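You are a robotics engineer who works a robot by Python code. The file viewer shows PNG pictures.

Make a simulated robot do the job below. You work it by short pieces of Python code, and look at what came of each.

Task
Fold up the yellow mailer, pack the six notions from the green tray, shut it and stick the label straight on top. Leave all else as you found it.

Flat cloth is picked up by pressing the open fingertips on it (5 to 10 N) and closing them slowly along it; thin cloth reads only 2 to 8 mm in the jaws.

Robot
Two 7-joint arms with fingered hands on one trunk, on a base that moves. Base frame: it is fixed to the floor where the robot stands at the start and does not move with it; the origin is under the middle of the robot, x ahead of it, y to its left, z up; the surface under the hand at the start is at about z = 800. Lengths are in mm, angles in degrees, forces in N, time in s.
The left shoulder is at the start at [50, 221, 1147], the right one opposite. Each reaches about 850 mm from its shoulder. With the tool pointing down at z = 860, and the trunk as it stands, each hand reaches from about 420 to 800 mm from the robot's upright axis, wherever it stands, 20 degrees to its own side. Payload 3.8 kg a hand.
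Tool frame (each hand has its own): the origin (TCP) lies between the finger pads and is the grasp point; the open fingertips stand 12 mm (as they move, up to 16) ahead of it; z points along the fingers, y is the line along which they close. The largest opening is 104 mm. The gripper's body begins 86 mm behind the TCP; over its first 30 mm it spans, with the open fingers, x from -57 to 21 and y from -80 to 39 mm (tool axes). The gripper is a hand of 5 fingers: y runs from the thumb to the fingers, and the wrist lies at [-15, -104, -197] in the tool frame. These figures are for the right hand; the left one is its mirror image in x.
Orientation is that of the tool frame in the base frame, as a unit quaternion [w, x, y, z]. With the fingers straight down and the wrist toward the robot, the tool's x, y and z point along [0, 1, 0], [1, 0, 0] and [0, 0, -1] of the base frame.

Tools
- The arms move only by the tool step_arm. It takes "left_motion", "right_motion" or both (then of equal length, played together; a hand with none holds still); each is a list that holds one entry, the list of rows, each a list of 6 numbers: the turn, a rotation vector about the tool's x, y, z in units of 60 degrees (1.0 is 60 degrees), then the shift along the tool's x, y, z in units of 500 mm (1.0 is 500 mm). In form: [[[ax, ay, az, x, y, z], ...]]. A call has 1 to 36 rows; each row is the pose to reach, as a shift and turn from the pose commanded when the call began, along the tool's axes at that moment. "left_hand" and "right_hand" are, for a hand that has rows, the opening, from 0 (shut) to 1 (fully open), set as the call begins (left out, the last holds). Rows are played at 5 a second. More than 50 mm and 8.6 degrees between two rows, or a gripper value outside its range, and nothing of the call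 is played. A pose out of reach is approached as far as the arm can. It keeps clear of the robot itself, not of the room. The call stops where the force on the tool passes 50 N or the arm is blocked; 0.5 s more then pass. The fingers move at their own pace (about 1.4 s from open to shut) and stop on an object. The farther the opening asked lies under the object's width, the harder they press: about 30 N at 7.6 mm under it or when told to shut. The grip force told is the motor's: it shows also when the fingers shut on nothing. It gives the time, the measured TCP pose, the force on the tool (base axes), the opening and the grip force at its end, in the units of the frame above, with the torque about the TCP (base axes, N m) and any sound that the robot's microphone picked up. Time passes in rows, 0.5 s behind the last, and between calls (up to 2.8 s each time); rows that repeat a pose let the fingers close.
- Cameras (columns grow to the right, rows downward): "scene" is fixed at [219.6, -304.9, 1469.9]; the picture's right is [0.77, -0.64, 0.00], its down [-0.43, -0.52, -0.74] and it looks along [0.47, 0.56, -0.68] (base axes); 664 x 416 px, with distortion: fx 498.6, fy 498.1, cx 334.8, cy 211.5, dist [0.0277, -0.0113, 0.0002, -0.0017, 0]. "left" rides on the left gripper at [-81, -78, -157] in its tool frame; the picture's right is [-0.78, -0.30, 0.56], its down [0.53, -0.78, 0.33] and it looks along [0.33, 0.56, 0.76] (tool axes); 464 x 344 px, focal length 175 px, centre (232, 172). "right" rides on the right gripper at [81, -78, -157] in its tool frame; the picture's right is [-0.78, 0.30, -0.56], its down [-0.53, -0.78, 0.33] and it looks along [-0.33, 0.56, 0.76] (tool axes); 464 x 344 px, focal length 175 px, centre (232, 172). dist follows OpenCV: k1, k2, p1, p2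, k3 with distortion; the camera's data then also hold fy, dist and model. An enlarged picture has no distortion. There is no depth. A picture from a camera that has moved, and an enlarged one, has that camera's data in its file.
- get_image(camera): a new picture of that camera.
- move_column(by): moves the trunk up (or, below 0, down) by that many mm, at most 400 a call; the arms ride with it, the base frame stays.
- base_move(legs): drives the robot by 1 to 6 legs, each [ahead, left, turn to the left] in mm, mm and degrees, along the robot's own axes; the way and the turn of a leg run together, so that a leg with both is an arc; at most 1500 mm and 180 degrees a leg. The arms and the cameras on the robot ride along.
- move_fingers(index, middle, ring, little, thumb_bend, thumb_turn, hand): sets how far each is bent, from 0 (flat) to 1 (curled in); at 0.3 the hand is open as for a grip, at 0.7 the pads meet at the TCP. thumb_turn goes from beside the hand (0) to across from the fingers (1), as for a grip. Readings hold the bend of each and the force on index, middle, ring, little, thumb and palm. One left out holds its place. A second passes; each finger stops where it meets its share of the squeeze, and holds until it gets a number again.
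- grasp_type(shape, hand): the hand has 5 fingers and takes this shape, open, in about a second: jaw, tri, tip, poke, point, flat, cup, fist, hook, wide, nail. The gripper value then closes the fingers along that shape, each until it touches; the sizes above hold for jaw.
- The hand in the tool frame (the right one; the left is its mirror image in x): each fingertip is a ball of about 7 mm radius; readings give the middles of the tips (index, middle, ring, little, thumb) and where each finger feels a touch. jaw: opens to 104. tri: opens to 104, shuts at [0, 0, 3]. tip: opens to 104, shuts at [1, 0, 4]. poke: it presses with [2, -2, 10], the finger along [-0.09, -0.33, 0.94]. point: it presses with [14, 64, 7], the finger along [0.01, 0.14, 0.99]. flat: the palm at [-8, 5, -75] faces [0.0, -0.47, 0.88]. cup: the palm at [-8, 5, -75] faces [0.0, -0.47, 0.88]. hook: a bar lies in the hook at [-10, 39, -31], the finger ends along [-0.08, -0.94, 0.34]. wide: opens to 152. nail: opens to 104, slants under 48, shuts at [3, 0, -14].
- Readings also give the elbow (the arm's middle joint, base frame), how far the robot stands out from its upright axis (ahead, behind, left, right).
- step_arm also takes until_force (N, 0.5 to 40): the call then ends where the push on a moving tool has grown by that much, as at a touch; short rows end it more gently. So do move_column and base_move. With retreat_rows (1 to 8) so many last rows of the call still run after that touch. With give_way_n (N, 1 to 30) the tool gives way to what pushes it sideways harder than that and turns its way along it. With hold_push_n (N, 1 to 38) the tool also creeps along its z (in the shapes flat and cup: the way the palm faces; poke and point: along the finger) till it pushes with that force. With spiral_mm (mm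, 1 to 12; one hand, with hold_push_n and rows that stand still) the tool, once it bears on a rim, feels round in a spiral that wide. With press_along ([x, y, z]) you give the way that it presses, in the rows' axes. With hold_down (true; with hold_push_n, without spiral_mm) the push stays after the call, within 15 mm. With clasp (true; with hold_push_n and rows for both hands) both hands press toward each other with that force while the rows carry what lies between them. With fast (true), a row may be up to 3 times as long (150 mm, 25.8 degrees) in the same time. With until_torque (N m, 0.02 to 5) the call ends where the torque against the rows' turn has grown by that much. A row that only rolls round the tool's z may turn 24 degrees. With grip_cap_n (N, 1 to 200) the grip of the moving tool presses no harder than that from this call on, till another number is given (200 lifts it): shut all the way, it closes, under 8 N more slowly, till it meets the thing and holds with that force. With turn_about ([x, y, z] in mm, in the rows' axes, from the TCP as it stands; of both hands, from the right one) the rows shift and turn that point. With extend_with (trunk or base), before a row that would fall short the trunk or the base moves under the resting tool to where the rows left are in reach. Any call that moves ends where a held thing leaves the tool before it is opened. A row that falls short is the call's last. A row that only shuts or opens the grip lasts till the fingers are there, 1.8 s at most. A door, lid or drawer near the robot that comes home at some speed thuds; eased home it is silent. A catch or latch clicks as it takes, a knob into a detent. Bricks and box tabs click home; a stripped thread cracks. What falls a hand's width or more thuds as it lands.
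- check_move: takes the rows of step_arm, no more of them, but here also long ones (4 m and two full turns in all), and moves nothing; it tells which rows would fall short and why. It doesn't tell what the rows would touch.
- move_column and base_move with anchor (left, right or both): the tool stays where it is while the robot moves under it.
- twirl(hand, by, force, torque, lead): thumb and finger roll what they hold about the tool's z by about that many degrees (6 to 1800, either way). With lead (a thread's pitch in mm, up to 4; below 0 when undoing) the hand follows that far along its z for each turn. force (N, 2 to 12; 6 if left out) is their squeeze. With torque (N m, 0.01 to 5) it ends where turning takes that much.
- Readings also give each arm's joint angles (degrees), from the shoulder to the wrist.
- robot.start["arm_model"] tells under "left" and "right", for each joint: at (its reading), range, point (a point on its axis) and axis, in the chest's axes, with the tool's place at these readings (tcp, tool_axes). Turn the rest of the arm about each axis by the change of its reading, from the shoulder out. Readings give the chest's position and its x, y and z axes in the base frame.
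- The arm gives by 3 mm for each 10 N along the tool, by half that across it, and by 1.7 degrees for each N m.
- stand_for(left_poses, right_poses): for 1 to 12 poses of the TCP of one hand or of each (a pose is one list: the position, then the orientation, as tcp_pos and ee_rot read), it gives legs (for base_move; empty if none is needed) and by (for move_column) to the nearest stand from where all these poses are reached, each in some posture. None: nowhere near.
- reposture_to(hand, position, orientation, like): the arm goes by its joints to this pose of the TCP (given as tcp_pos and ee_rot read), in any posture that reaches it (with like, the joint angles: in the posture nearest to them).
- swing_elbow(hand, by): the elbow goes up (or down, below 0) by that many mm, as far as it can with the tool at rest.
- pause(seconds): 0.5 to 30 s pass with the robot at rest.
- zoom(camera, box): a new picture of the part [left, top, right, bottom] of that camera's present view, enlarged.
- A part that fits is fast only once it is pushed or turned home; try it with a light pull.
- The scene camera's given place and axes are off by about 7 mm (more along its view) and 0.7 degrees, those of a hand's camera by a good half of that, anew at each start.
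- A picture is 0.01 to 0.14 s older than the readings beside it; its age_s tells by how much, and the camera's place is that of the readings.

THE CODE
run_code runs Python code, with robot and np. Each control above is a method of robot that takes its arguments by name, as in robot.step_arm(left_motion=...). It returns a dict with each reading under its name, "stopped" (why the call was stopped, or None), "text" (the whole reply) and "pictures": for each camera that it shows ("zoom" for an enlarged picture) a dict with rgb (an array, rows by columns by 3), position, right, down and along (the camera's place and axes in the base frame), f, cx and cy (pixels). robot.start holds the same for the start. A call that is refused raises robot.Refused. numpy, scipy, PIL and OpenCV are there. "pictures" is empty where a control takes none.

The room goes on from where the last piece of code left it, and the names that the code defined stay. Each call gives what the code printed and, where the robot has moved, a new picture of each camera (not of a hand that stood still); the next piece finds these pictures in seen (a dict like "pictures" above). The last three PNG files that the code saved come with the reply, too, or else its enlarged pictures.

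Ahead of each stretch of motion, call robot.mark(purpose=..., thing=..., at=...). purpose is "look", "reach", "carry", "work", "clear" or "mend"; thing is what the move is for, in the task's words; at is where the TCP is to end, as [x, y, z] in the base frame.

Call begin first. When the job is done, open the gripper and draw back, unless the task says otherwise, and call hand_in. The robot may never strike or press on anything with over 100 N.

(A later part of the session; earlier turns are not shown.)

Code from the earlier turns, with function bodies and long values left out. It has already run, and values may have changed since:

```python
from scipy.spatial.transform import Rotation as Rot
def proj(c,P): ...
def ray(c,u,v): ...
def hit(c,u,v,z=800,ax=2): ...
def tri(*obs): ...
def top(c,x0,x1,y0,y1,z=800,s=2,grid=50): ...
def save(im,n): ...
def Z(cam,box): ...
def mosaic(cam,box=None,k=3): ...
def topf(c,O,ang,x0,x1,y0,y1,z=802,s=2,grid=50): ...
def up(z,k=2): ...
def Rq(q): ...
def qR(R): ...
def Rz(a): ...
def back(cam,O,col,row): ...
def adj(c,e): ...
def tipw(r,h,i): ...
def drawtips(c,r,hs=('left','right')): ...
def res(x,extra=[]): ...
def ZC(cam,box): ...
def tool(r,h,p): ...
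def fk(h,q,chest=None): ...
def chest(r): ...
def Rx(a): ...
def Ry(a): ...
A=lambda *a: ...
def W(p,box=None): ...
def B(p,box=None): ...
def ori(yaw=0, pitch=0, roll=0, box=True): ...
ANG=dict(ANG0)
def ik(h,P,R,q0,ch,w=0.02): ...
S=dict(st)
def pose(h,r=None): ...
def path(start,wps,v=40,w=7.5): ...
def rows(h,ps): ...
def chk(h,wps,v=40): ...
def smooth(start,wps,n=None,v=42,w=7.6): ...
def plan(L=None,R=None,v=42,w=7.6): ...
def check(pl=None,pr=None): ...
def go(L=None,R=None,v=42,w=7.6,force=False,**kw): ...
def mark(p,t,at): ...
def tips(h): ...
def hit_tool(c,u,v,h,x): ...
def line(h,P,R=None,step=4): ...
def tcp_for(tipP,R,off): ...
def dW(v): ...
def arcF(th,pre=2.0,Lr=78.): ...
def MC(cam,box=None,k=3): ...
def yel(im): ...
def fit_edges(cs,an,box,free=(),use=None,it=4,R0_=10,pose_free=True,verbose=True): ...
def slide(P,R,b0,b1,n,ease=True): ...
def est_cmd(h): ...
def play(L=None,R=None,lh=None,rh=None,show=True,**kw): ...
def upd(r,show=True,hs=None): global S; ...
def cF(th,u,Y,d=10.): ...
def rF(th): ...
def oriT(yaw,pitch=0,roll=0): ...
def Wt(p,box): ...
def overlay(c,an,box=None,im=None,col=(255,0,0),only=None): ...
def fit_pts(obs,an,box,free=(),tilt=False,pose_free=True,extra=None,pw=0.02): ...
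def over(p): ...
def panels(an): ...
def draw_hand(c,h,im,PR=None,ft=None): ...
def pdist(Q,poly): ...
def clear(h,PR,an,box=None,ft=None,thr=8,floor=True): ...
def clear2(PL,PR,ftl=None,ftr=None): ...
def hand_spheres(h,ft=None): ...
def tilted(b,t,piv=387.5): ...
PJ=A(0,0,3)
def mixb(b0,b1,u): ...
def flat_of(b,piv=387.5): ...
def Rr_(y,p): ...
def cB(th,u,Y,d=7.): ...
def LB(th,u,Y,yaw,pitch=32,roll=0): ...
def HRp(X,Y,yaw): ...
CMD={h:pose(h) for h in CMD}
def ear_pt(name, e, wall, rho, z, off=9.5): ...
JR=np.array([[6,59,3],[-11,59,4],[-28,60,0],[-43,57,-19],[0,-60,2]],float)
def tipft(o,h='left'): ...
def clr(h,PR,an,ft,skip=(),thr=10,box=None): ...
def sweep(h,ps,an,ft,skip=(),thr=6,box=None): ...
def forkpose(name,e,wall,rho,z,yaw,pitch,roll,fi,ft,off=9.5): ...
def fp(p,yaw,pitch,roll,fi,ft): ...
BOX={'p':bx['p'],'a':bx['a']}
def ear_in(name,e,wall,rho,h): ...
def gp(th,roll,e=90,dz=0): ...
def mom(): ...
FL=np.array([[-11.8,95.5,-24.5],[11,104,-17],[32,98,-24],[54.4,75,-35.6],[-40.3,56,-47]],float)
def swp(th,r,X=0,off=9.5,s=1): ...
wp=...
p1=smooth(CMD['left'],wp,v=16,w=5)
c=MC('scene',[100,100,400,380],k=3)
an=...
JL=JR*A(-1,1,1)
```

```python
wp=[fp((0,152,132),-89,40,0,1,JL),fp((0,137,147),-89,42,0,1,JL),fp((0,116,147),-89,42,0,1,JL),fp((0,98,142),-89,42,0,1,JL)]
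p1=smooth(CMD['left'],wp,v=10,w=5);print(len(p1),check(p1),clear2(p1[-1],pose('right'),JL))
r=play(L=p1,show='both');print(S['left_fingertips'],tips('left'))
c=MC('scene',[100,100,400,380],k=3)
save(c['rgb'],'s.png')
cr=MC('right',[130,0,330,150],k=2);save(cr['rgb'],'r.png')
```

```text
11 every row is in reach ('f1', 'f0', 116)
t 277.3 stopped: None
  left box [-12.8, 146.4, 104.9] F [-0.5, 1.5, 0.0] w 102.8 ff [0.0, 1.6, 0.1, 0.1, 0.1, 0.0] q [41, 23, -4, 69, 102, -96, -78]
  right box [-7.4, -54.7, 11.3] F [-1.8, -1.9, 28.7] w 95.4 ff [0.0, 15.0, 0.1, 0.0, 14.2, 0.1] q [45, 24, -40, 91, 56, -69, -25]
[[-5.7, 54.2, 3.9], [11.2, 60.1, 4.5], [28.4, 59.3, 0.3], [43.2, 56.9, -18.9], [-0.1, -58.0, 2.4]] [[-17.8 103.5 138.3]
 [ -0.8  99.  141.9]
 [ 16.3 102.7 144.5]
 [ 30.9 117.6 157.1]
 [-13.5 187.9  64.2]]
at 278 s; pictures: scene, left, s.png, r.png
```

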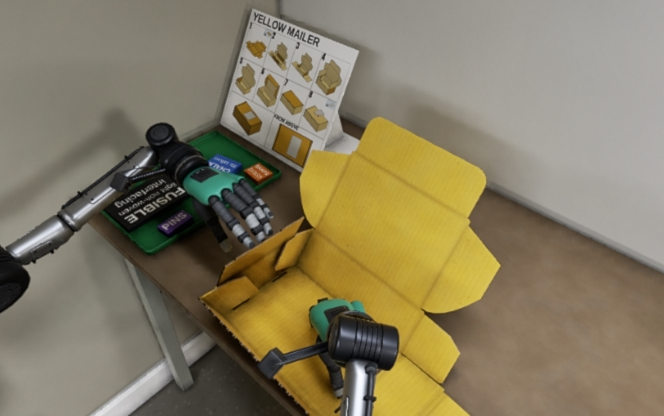

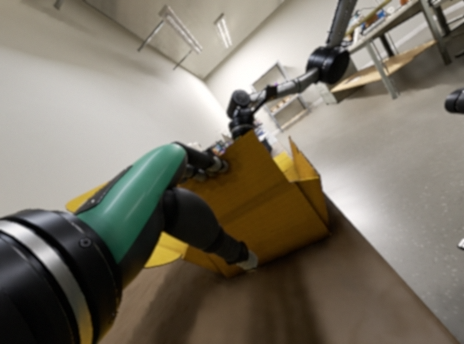

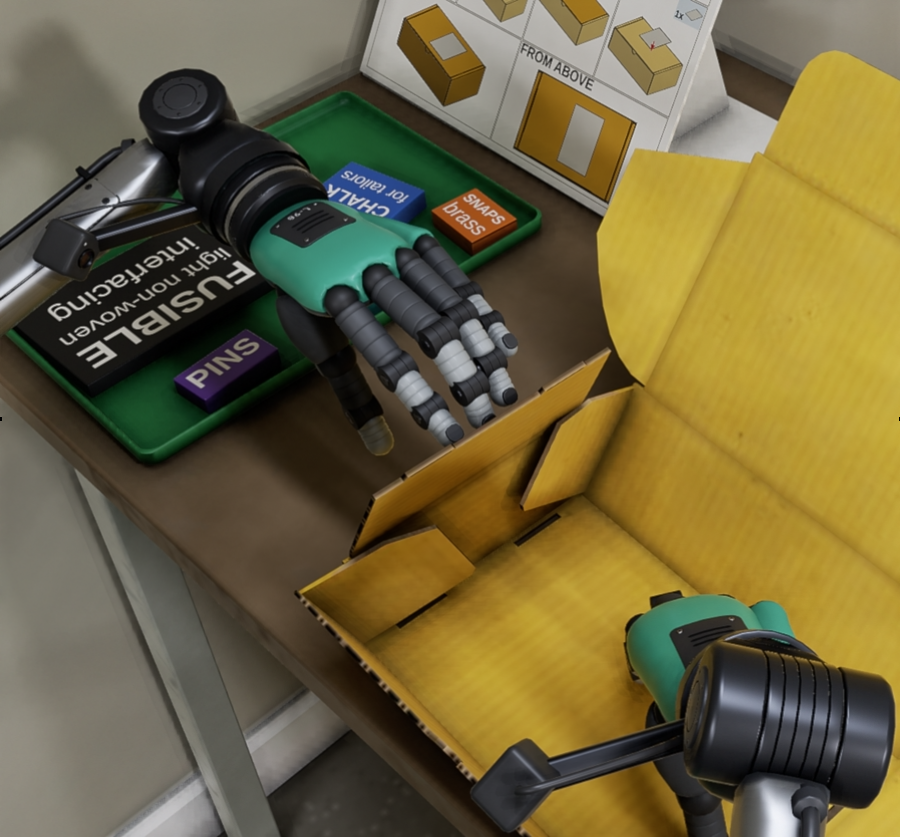

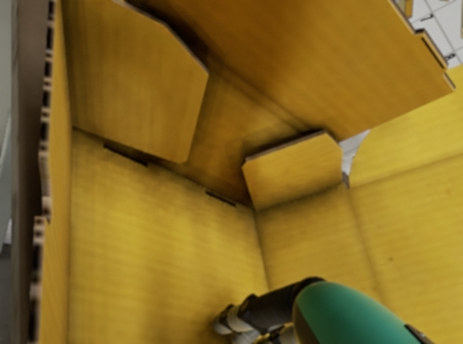

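```python
obs=[(c,'iL',1,610,350),(c,'iL',2,373,497),(c,'sL',2,344,561),(c,'eFL',3,465,556),(c,'eFL',4,433,528),(c,'eFL',5,302,590),(c,'eBL',3,553,428),(c,'eBL',4,587,400),(c,'eBL',2,524,507),(c,'L',1,763,153),(c,'wL',5,633,150),(c,'Bk',1,637,385)]
an,_=fit_pts(obs,dict(ANG,sL=102,tL=5,eFL=115,eBL=115),BOX,free=('sL','tL','eFL','eBL','F','Bk','L'),pose_free=False)
save(overlay(c,an,BOX),'s.png');save(overlay(cr,an,BOX),'r.png')
```

```text
[484.2  59.9 801.7   3.    0.   -0. ] {'sL': 96.1, 'tL': 19.9, 'eFL': 122.8, 'eBL': 103.1, 'F': 78.6, 'Bk': 55.8, 'L': -3.9} res [ 1.5  0.7  0.7  0.7 17.8  9.8  2.1  0.2  2.9  1.2  5.2  3.6]
at 278 s; pictures: s.png, r.png
```

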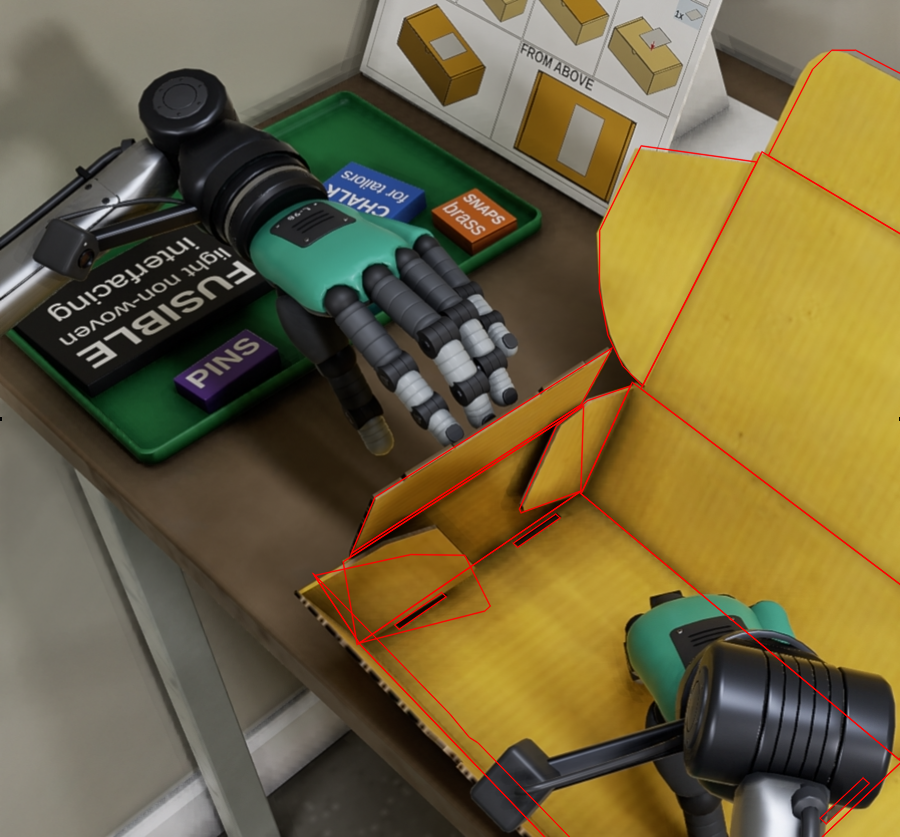

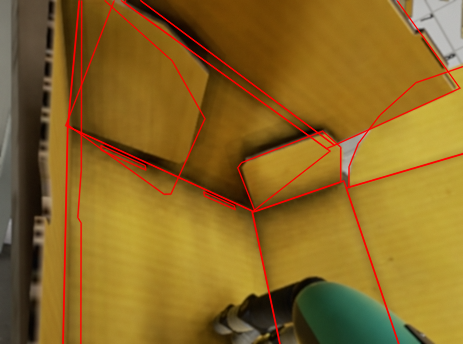

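```python
def ip(phi,d,fold=(121,79.5),X=0,s=1,off=9.3):
    a=np.radians(phi);return A(X,s*(fold[0]-d*np.sin(a)+off*np.cos(a)),fold[1]+d*np.cos(a)+off*np.sin(a))
wp=[fp(ip(42,65),-89,40,0,1,JL),fp(ip(52,64),-89,37,0,1,JL),fp(ip(62,63),-89,34,0,1,JL)]
p1=smooth(CMD['left'],wp,v=9,w=5);print(len(p1),check(p1),clear2(p1[-1],pose('right'),JL))
r=play(L=p1+[p1[-1]]*2,show='both');print(S['left_fingertips'],tips('left'),S['left_mean force'])
c=MC('scene',[100,100,400,380],k=3);cr=MC('right',[130,0,330,150],k=2)
an.update(tL=55,sL=95,F=70,eFL=105,eBL=110,Bk=55,L=0)
an,_=fit_edges([c],an,BOX,free=('sL','tL','F','Bk'),use=('sL','iL','F','Bk','L','wL','Fl'),R0_=8,pose_free=False)
save(overlay(c,an,BOX),'s.png');save(overlay(cr,an,BOX),'r.png')
```

```text
4 every row is in reach ('f1', 'f0', 81)
t 281.8 stopped: None
  left box [-13.2, 121.0, 90.3] F [0.5, 1.0, 2.8] w 102.4 ff [0.0, 2.6, 0.1, 0.0, 0.1, 0.1] q [41, 23, -8, 74, 96, -93, -76]
  right box [-7.5, -54.8, 11.4] F [-0.1, -2.6, 29.0] w 95.3 ff [0.0, 15.1, 0.0, 0.0, 14.0, 0.1] q [45, 24, -40, 91, 56, -69, -25]
   left off last row by [-1.4 -0.1  1.9] 0.5
[[-5.7, 58.6, 2.7], [11.2, 60.1, 4.5], [28.4, 59.3, 0.3], [43.2, 56.9, -18.9], [-0.1, -58.0, 2.4]] [[-18.5  71.1 121.2]
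 [ -1.5  69.1 120.7]
 [ 15.6  72.3 123.8]
 [ 30.1  85.4 138.4]
 [-13.6 167.5  55.5]] [0.52, 0.77, 2.75]
box [484.19  59.93   2.99] {'sL': np.float64(96.8), 'tL': np.float64(51.2), 'F': np.float64(69.9), 'Bk': np.float64(54.7)} n 90 med 0.6
at 282 s; pictures: scene, left, s.png, r.png
```

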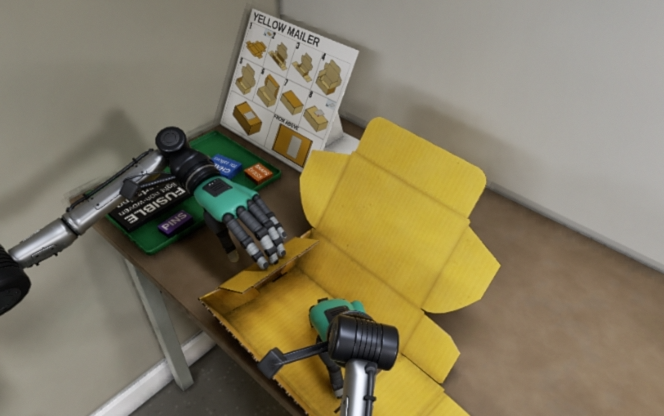

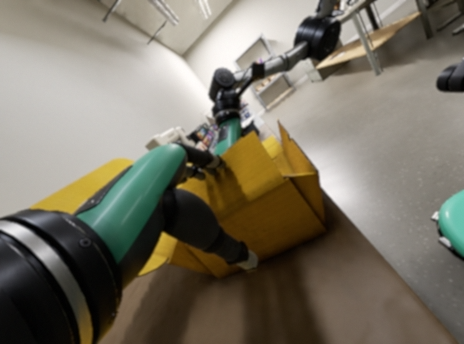

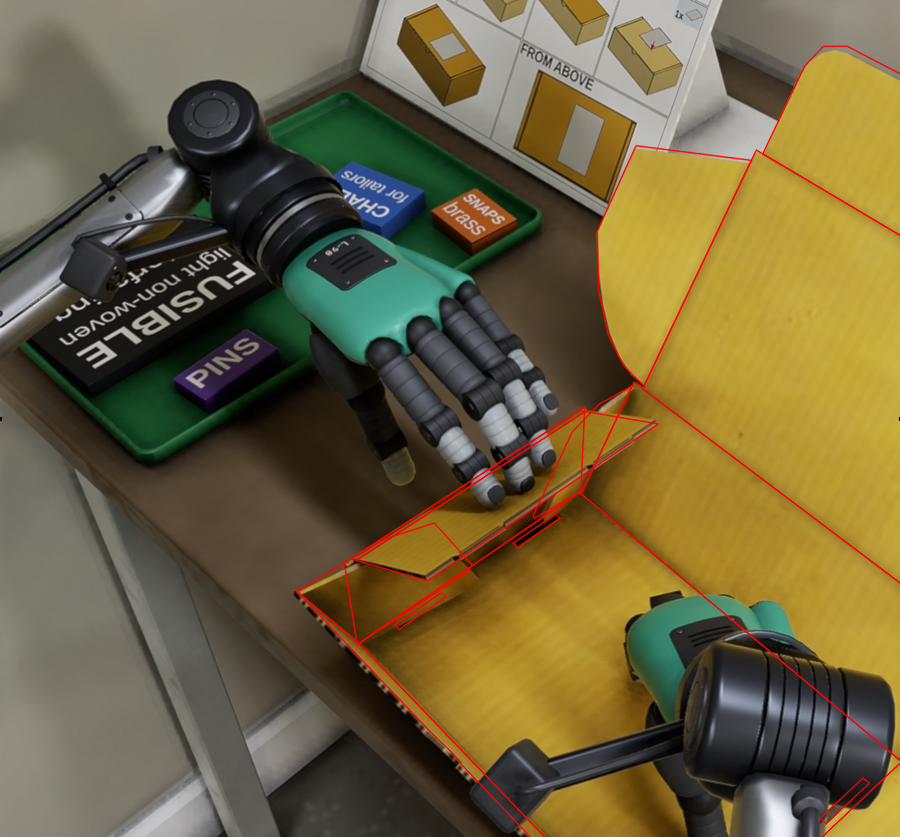

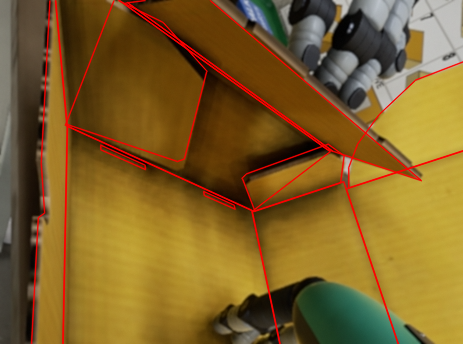

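```python
ANG.update(an);ch=chest(S)
def fpr(p,yaw,pitch,roll,fi,ft=None):
    ft=JR if ft is None else ft;R=ori(yaw,pitch,roll);return tcp_for(W(p),R,ft[fi]),R
wn=[(W((-9,-55,48)),ori(58,0)),(W((-35,-50,100)),ori(30,-3)),fpr((-122,-5,104),-5,-3,0,4),fpr((-128,20,62),-12,6,0,4),fpr((-92,22,60),-12,10,0,4)]
_,pr=plan(R=wn,v=30);print(len(pr),sweep('right',pr,ANG,JR,thr=12),[clear2(pose('left'),p)[2] for p in pr],check(None,pr))
def lidp(th,s,off,Y=-30):
    a=np.radians(th);return A(79.7+s*np.cos(a)+off*np.sin(a),Y,s*np.sin(a)-off*np.cos(a))
q=np.array(S['right_joint angles'])
for th,p in((54.7,8),(65,12),(77,20),(88,27)):
    PR=fpr(lidp(th,280,22 if th<60 else 14),8,p,0,1);q,e=ik('right',*PR,q,ch)
    print(th,np.round(B(PR[0])),np.round(q),round(e),clr('right',PR,dict(ANG,Bk=th),JR,thr=12),clear2(pose('left'),PR))
```

```text
15 {'t0-base': (11, 0), 't1-base': (10, 0), 'tt-base': (10, 0), 'tt-F': (0, 14), 'th-F': (3, 13), 'th-iL': (11, 14)} [77, 71, 68, 67, 67, 69, 71, 71, 69, 65, 62, 57, 50, 46, 44] every row is in reach
54.7 [200. -27. 212.] [ 86.  -2. -44.  43.  27. -68.  24.] 0 {'f0-Fl': -9, 't0-Fl': 1, 'f1-Fl': -6, 't1-Fl': 3, 'f2-Fl': -6, 't2-Fl': 3, 'f3-Fl': -4, 't3-Fl': -8} ('f3', 'th', 158)
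65 [151. -27. 239.] [ 78.   6. -44.  70.  24. -78.  32.] 0 {'f0-Fl': -4, 't0-Fl': -7, 'f1-Fl': -8, 't1-Fl': -4, 'f2-Fl': -8, 't2-Fl': -4, 'f3-Fl': 1, 't3-Fl': -7} ('f3', 'th', 144)
77 [ 99. -27. 253.] [ 70.  13. -45.  93.  18. -82.  39.] 0 {'f0-Fl': -5, 't0-Fl': -7, 'f1-Fl': -9, 't1-Fl': -3, 'f2-Fl': -9, 't2-Fl': -3, 'f3-Fl': -1, 't3-Fl': -8} ('f3', 'th', 135)
88 [ 48. -27. 256.] [ 63.  18. -46. 109.  11. -85.  45.] 0 {'f0-Fl': -6, 't0-Fl': -6, 'f1-Fl': -10, 't1-Fl': -3, 'f2-Fl': -9, 't2-Fl': -2, 'f3-Fl': -3, 't3-Fl': -10} ('f1', 'th', 131)
at 284 s; pictures: scene
```

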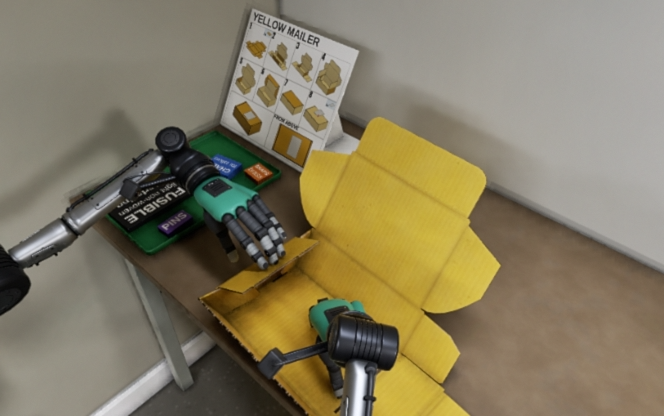

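```python
wn=[(W((-9,-55,50)),ori(58,0)),(W((-35,-50,104)),ori(30,-3)),fpr((-122,-5,108),-5,-3,0,4),fpr((-129,20,66),-12,6,0,4),fpr((-118,21,63),-12,9,0,4)]
pr=smooth(CMD['right'],wn,v=30);pr+=smooth(pr[-1],[fpr((-93,22,63),-12,10,0,4)],v=7)
mark('work','front wall of the mailer, pushed upright',pr[-1][0])
r=play(R=pr,show='both');print(tips('right'),tips('left'))
c=MC('scene',[100,100,500,416],k=3)
an,bx=fit_edges([c],dict(ANG,F=87),BOX,free=('sL','tL','F','Bk'),R0_=8)
save(overlay(c,an,bx),'s.png')
```

```text
t 288.4 stopped: None
  left box [-10.9, 121.8, 89.5] F [0.5, 1.1, 1.5] w 102.3 ff [0.0, 2.4, 0.0, 0.1, 0.1, 0.0] q [41, 23, -8, 74, 96, -93, -76]
  right box [-34.7, 9.2, 68.2] F [-2.4, -1.5, 0.2] w 97.1 ff [0.0, 0.0, 0.1, 0.0, 1.7, 0.1] q [54, 12, -64, 104, 2, -102, 71]
   right off last row by [ 1.3 -0.4 -7.3] 1.7
[[ 24.5   3.7  74.6]
 [ 20.5 -13.4  73.5]
 [ 17.2 -30.1  77.4]
 [  8.8 -43.1  95.8]
 [-91.4  20.1  58.6]] [[-16.6  71.1 120.1]
 [  1.   71.4 119. ]
 [ 18.1  73.1 122.9]
 [ 32.7  86.2 137.4]
 [-11.5 168.3  54.7]]
box [484.99  55.65   1.  ] {'sL': np.float64(98.3), 'tL': np.float64(48.2), 'F': np.float64(85.4), 'Bk': np.float64(61.5)} n 111 med 0.33
at 288 s; pictures: scene, right, s.png
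```

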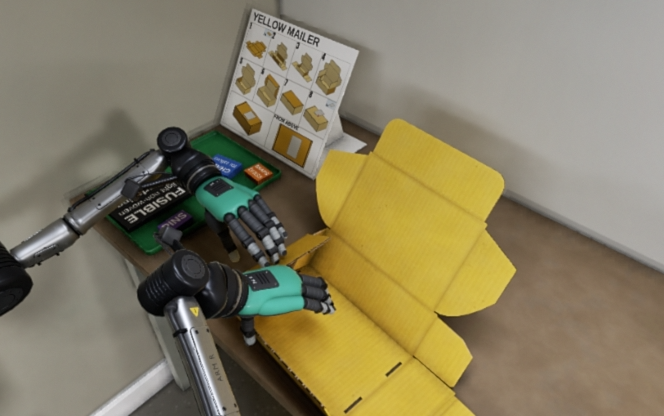

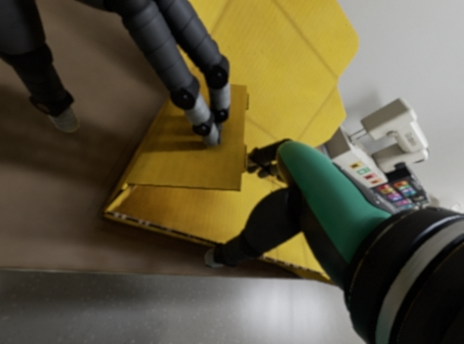

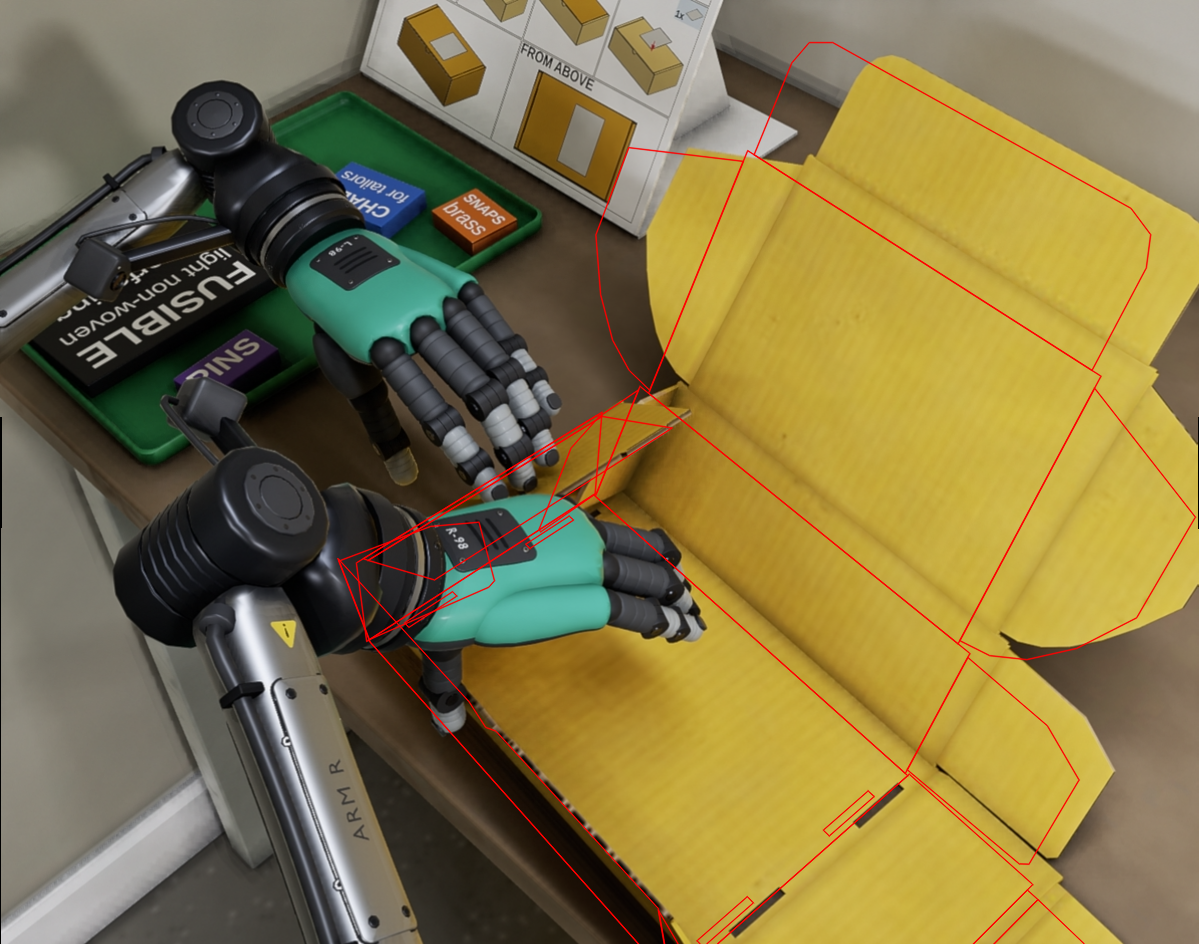

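```python
obs=[(c,'slotR1',1,897,786),(c,'slotR1',3,859,826),(c,'slotR-1',0,779,888),(c,'slotR-1',2,736,935),(c,'L',1,811,157),(c,'L',2,1156,370),(c,'Bk',1,681,382),(c,'eBR',3,1114,768),(c,'wL',5,688,149),(c,'iL',1,690,410),(c,'base',1,940,764)]
an,bx=fit_pts(obs,dict(ANG),BOX,free=('Bk','L','tL'))
cr=MC('right',[60,60,360,300],k=2)
an,bx=fit_edges([c,cr],an,bx,free=('sL','tL','F','Bk','L'),R0_=8)
save(overlay(c,an,bx),'s.png');save(overlay(cr,an,bx),'r.png')
```

```text
[498.2  48.8 801.7   1.5   0.   -0. ] {'Bk': 48.2, 'L': 5.9, 'tL': 45.5} res [1.8 0.8 0.3 1.8 1.7 1.7 0.3 2.3 0.8 0.6 3. ]
box [498.58  48.58   0.75] {'sL': np.float64(93.4), 'tL': np.float64(51.1), 'F': np.float64(73.1), 'Bk': np.float64(53.8), 'L': np.float64(0.0)} n 271 med 0.18
at 290 s; pictures: s.png, r.png
```

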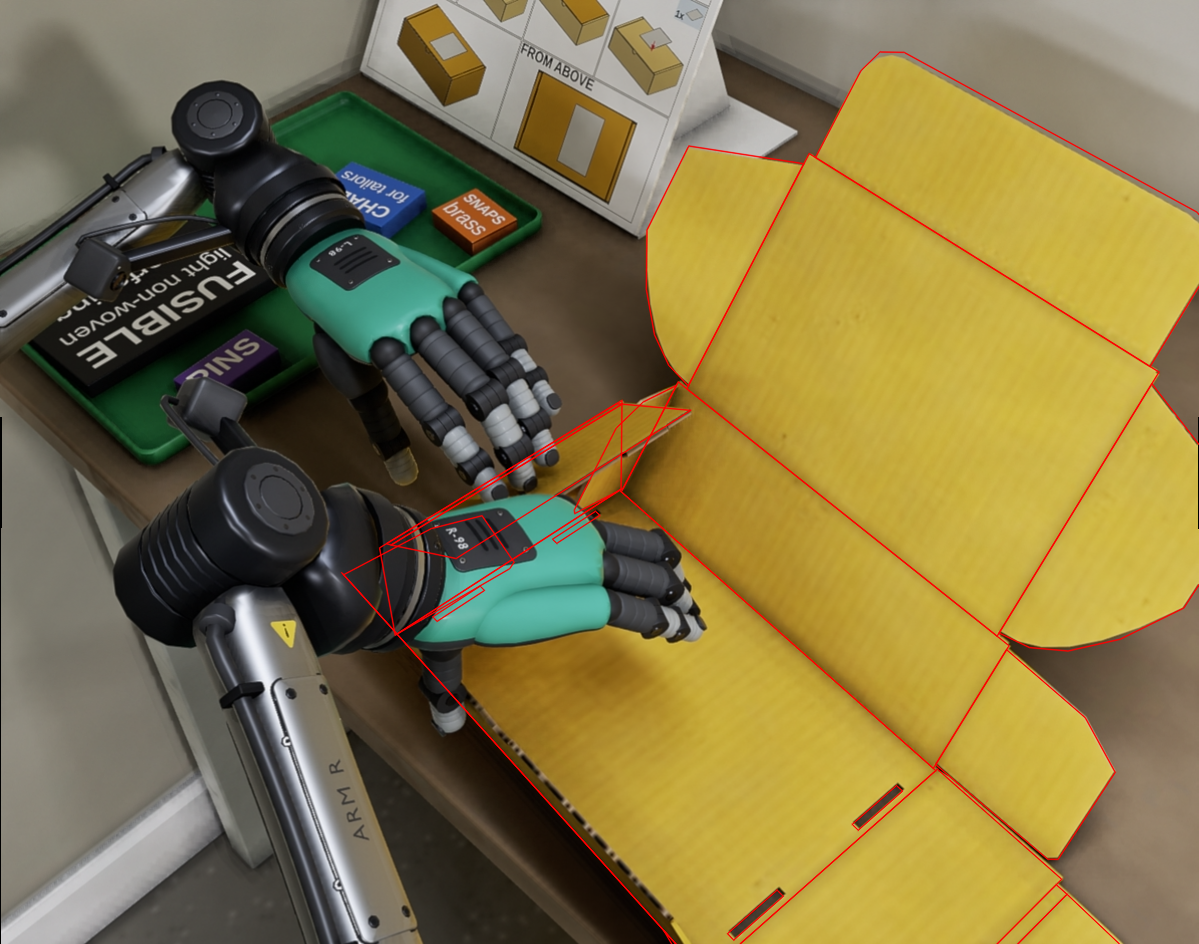

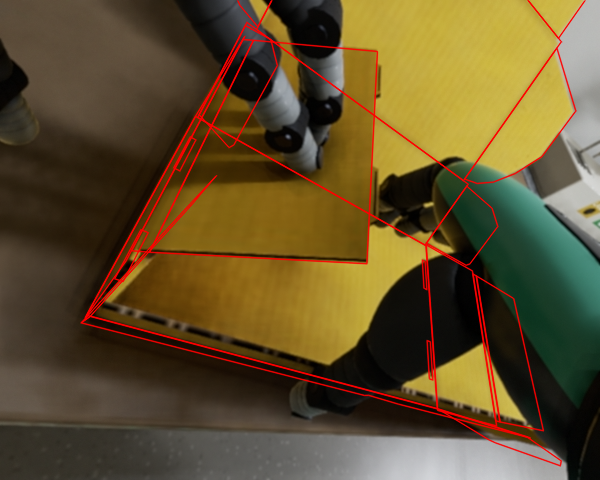

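```python
BOX={'p':bx['p'],'a':bx['a']};ANG.update(an);ANG['F']=76
def fw(F,Y,s=56,yaw=0):
    a=np.radians(F);R=ori(yaw,90-F);return tcp_for(W((-79.7-s*np.cos(a),Y,s*np.sin(a))),R,PJ),R
print(np.round(B(CMD['right'][0])),tips('left'))
g=fw(76,-22,54)
pr=smooth(CMD['right'],[(W((-68,8,66)),ori(-7,11)),g],n=5)+[g]*4
def jft(o,h='right'):
    f=JR.copy();s=np.array([[6,7,4],[-11,7,4],[-27,8,0],[-42,10,-12],[0,-8,3]],float);f=s+(f-s)*o
    return f*A(-1,1,1) if h=='left' else f
print([clr('right',p,ANG,jft(max(0,1-0.2*(i+1)/1.4)),thr=8) for i,p in enumerate(pr[:6])])
mark('mend','front wall of the mailer, pinched',g[0])
r=play(R=pr,rh=0,show='both');print(S['right_fingertips'])
c=MC('scene',[100,100,500,416],k=3)
an,bx=fit_edges([c],dict(ANG),BOX,free=('sL','tL','F','Bk'),R0_=8)
save(overlay(c,an,bx),'s.png')
```

```text
[-49.  20.  68.] [[-33.7  81.9 120.1]
 [-16.1  82.9 119. ]
 [  1.   85.3 122.9]
 [ 15.1  98.9 137.4]
 [-32.3 179.2  54.7]]
[{'th-F': 6, 'tt-F': 5}, {}, {}, {}, {}, {'t0-F': 5, 't1-F': 5, 't2-F': 6, 't3-F': 7, 'tt-F': 6}]
t 292.2 stopped: None
  left box [-29.8, 132.3, 89.2] F [-0.3, 0.6, 2.5] w 101.7 ff [0.1, 2.3, 0.0, 0.1, 0.0, 0.1] q [41, 23, -8, 74, 96, -93, -76]
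  right box [-94.1, -22.9, 53.7] F [-0.8, 0.4, 0.1] w 81.2 ff [0.0, 0.0, 0.0, 0.0, 0.0, 0.1] q [47, 27, -67, 122, -2, -94, 71]
[[6.0, 55.1, 3.4], [-11.0, 25.4, 4.0], [-26.2, 29.2, 0.7], [-42.7, 35.0, -11.5], [-0.1, -59.0, 2.3]]
box [499.77  45.81   0.95] {'sL': np.float64(91.9), 'tL': np.float64(54.0), 'F': np.float64(77.2), 'Bk': np.float64(53.7)} n 232 med 0.33
at 292 s; pictures: scene, right, s.png
```

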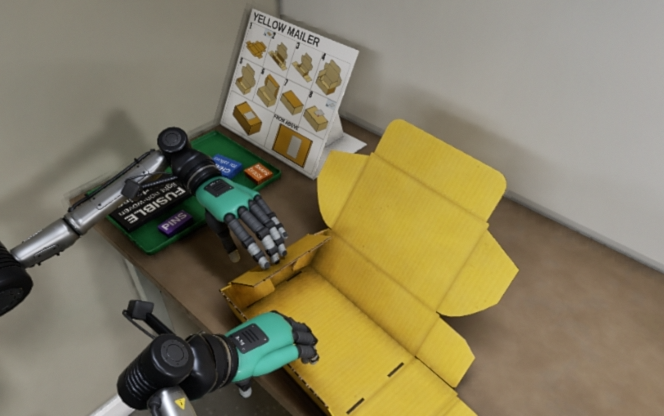

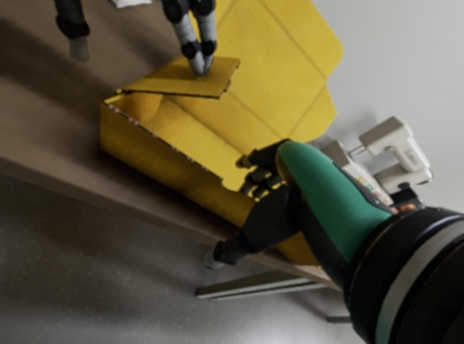

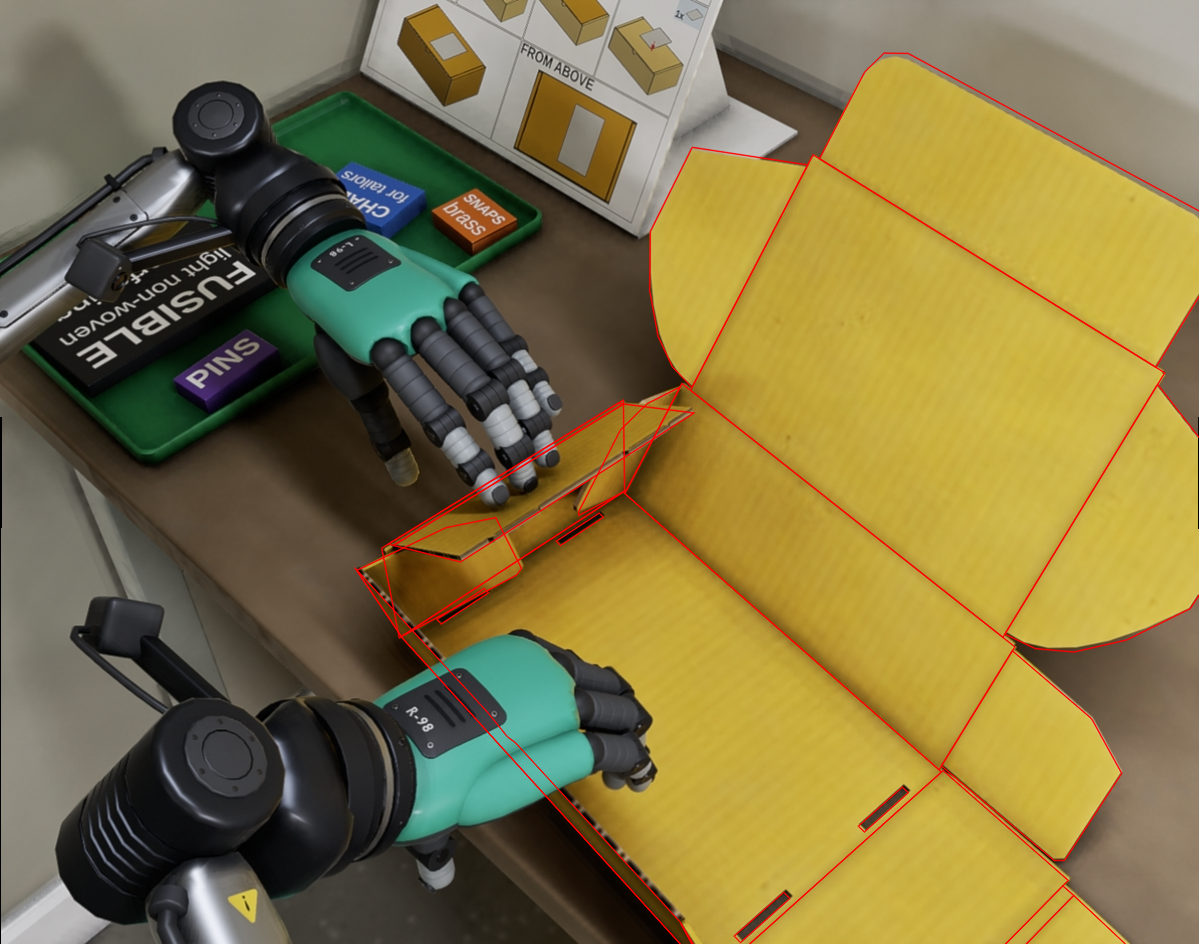

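```python
BOX={'p':bx['p'],'a':bx['a']};ANG.update(an)
r=play(R=[CMD['right']],rh=0,show='both');print(S['right_fingertips'],S['right_bend'],S['right_grasp_force'])
c=MC('scene',[100,100,500,416],k=3)
an,bx=fit_edges([c],dict(ANG),BOX,free=('sL','tL','F','Bk'),R0_=8)
save(overlay(c,an,bx),'s.png')
```

```text
t 294.5 stopped: None
  left box [-30.4, 135.6, 89.0] F [-0.8, 1.1, 0.9] w 101.8 ff [0.1, 2.3, 0.0, 0.0, 0.1, 0.0] q [41, 23, -8, 74, 96, -93, -76]
  right box [-95.0, -19.7, 53.6] F [1.5, -0.8, -0.7] w 5.9 ff [2.3, 14.5, 2.9, 0.8, 19.4, 0.0] q [47, 27, -67, 122, -2, -94, 70]
[[5.9, 6.2, -0.2], [-10.4, 2.7, 5.6], [-27.8, 2.9, 0.4], [-42.7, 2.4, -12.2], [2.0, -8.0, 0.8]] [0.72, 0.71, 0.71, 0.71, 0.66, 1.0] 30.1
box [499.8   46.34  -2.85] {'sL': np.float64(96.1), 'tL': np.float64(47.4), 'F': np.float64(76.9), 'Bk': np.float64(61.8)} n 198 med 0.27
at 295 s; pictures: scene, right, s.png
```

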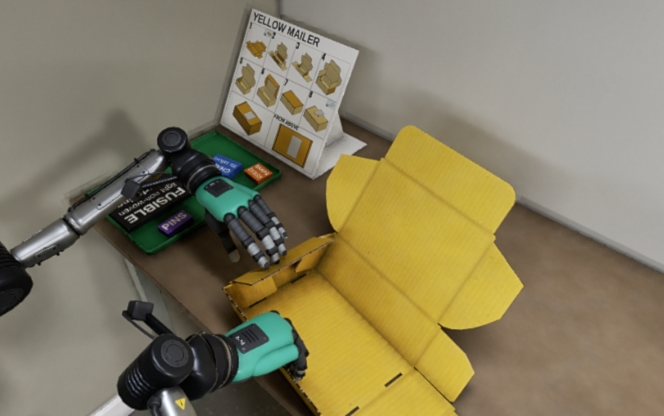

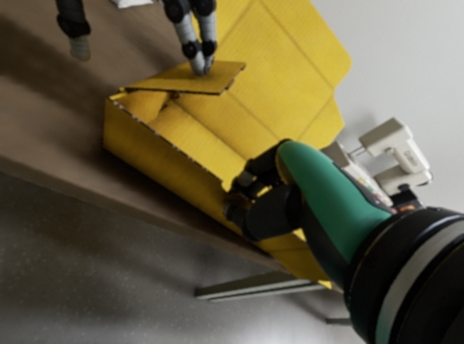

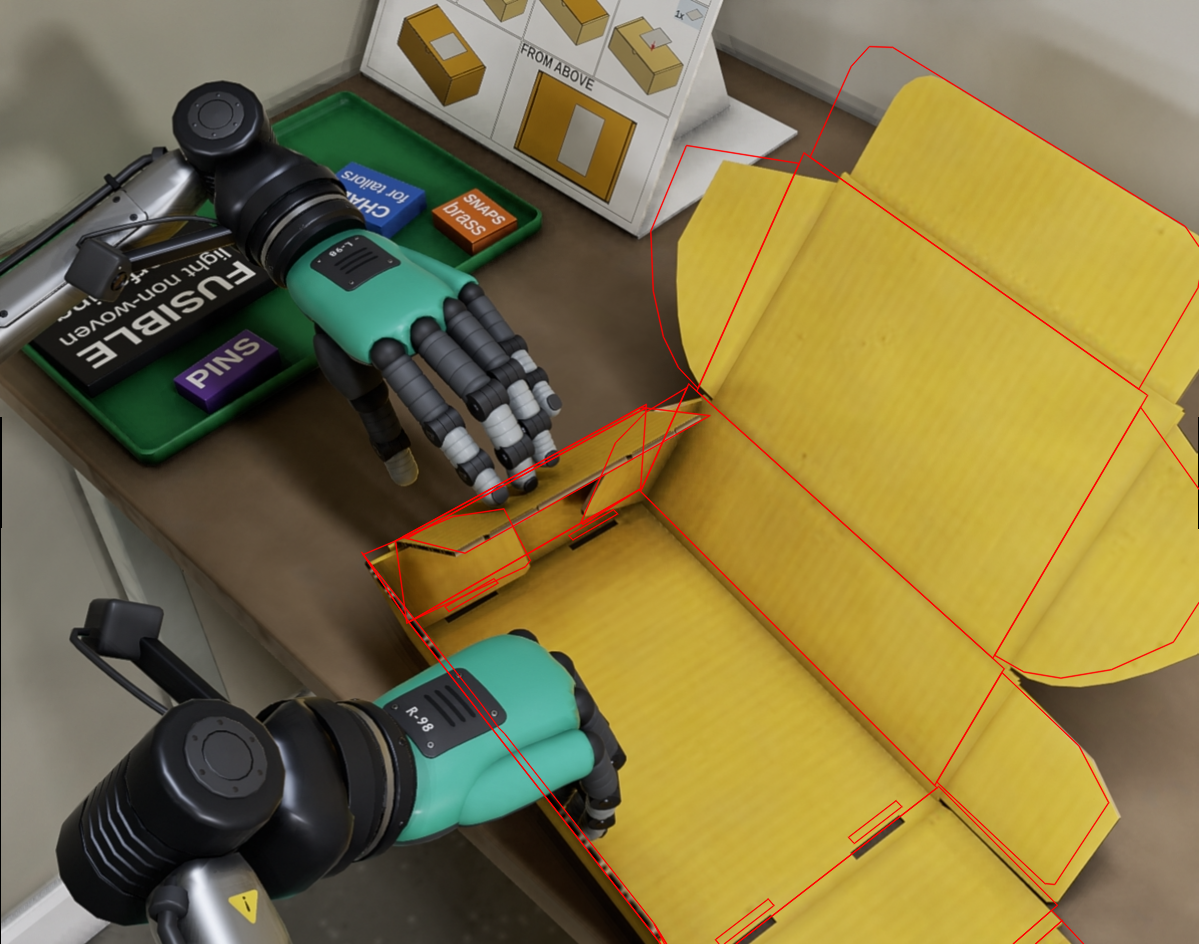

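```python
obs=[(c,'slotR1',1,900,817),(c,'slotR1',3,855,857),(c,'slotR-1',0,771,915),(c,'slotL1',0,571,547),(c,'slotL-1',0,497,594),(c,'L',1,845,173),(c,'L',2,1184,409),(c,'eBR',3,1120,817),(c,'wL',5,722,161),(c,'iL',1,706,416),(c,'iL',2,456,552),(c,'base',1,943,798)]
an,bx=fit_pts(obs,dict(ANG),BOX,free=('Bk','L','tL','sL'))
cr=MC('right',[60,40,360,300],k=2)
an,bx=fit_edges([c,cr],an,bx,free=('sL','tL','F','Bk','L'),R0_=5)
save(overlay(c,an,bx),'s.png');save(overlay(cr,an,bx),'r.png')
BOX={'p':bx['p'],'a':bx['a']};ANG.update(an);print(tips('left'),tips('right'),W((0,-292,0)),W((74,-290,0)))
```

```text
[494.9  39.6 801.7  -2.8   0.   -0. ] {'Bk': 56.1, 'L': -4.4, 'tL': 43.8, 'sL': 95.4} res [1.1 1.2 0.4 2.2 0.4 1.8 0.8 0.7 2.9 1.  1.  2.5]
box [494.37  39.78  -3.23] {'sL': np.float64(91.7), 'tL': np.float64(51.4), 'F': np.float64(78.8), 'Bk': np.float64(54.7), 'L': np.float64(-1.3)} n 360 med 0.37
[[-35.6  88.4 119.7]
 [-18.   90.5 117.7]
 [ -1.3  94.  122.5]
 [ 11.9 108.6 136.9]
 [-40.6 185.4  54.1]] [[-82.8 -13.9  55.3]
 [-83.5 -30.4  48.9]
 [-83.3 -47.8  54.1]
 [-85.9 -62.8  66.3]
 [-95.9 -18.9  50.8]] [ 477.93223541 -251.75422954  801.69984635] [ 551.92750178 -253.92230583  801.69984635]
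at 295 s; pictures: s.png, r.png
```

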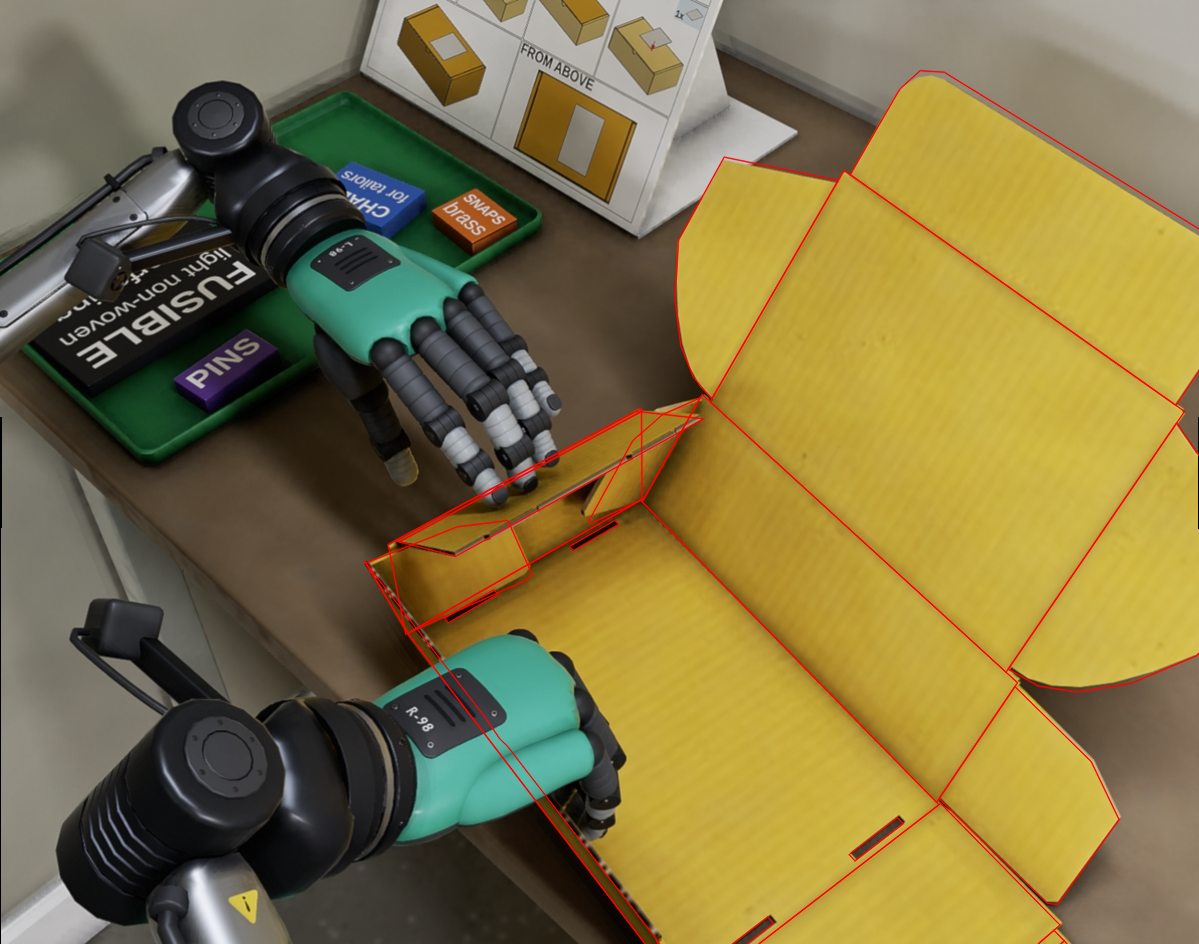

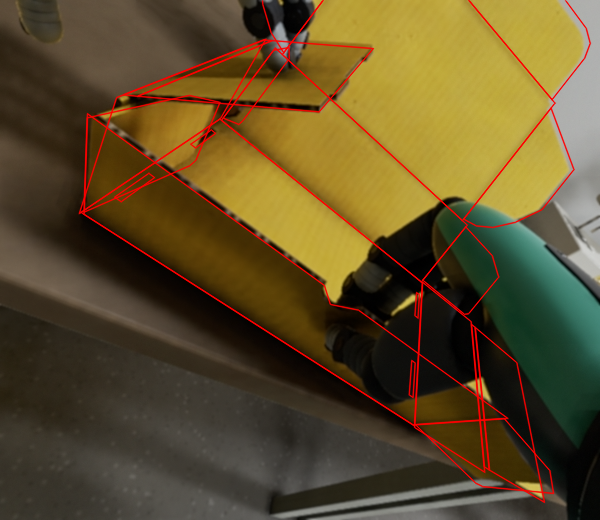

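```python
def rot_about(PR,c,axis,ang):
    M=Rot.from_rotvec(np.array(axis,float)*np.radians(ang)).as_matrix();return c+M@(PR[0]-c),M@PR[1]
CMD['right']=est_cmd('right') if np.linalg.norm(est_cmd('right')[0]-CMD['right'][0])>2 else CMD['right']
cF=W((-79.7,0,-0.8));ax=dW((0,1,0))
pr=[CMD['right']]*3+[rot_about(CMD['right'],cF,ax,a) for a in(2,4.5,7,9.5,12,13.5,13.5)]
mark('work','front wall of the mailer, pushed upright',pr[-1][0])
r=play(R=pr,hold_push_n=8,show='both')
c=MC('scene',[100,100,500,416],k=3);cr=MC('right',[60,40,360,300],k=2)
an,bx=fit_edges([c,cr],dict(ANG,F=89),BOX,free=('sL','tL','F','Bk','L'),R0_=7)
save(overlay(c,an,bx),'s.png');save(overlay(cr,an,bx),'r.png')
```

```text
t 297.0 stopped: None
  left box [-35.9, 140.6, 87.6] F [-0.4, 1.7, 1.0] w 102.2 ff [0.0, 2.1, 0.1, 0.0, 0.1, 0.0] q [41, 23, -8, 74, 96, -93, -76]
  right box [-74.2, -20.0, 53.1] F [-2.8, 0.4, 7.8] w 7.3 ff [0.0, 17.3, 1.8, 0.4, 21.8, 0.1] q [49, 24, -58, 115, 15, -96, 64]
   right off last row by [ 1.  -0.6 -4.9] 0.6
box [494.45  39.63  -3.34] {'sL': np.float64(89.6), 'tL': np.float64(54.7), 'F': np.float64(90.8), 'Bk': np.float64(54.5), 'L': np.float64(-1.2)} n 385 med 0.27
at 297 s; pictures: scene, right, s.png, r.png
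```

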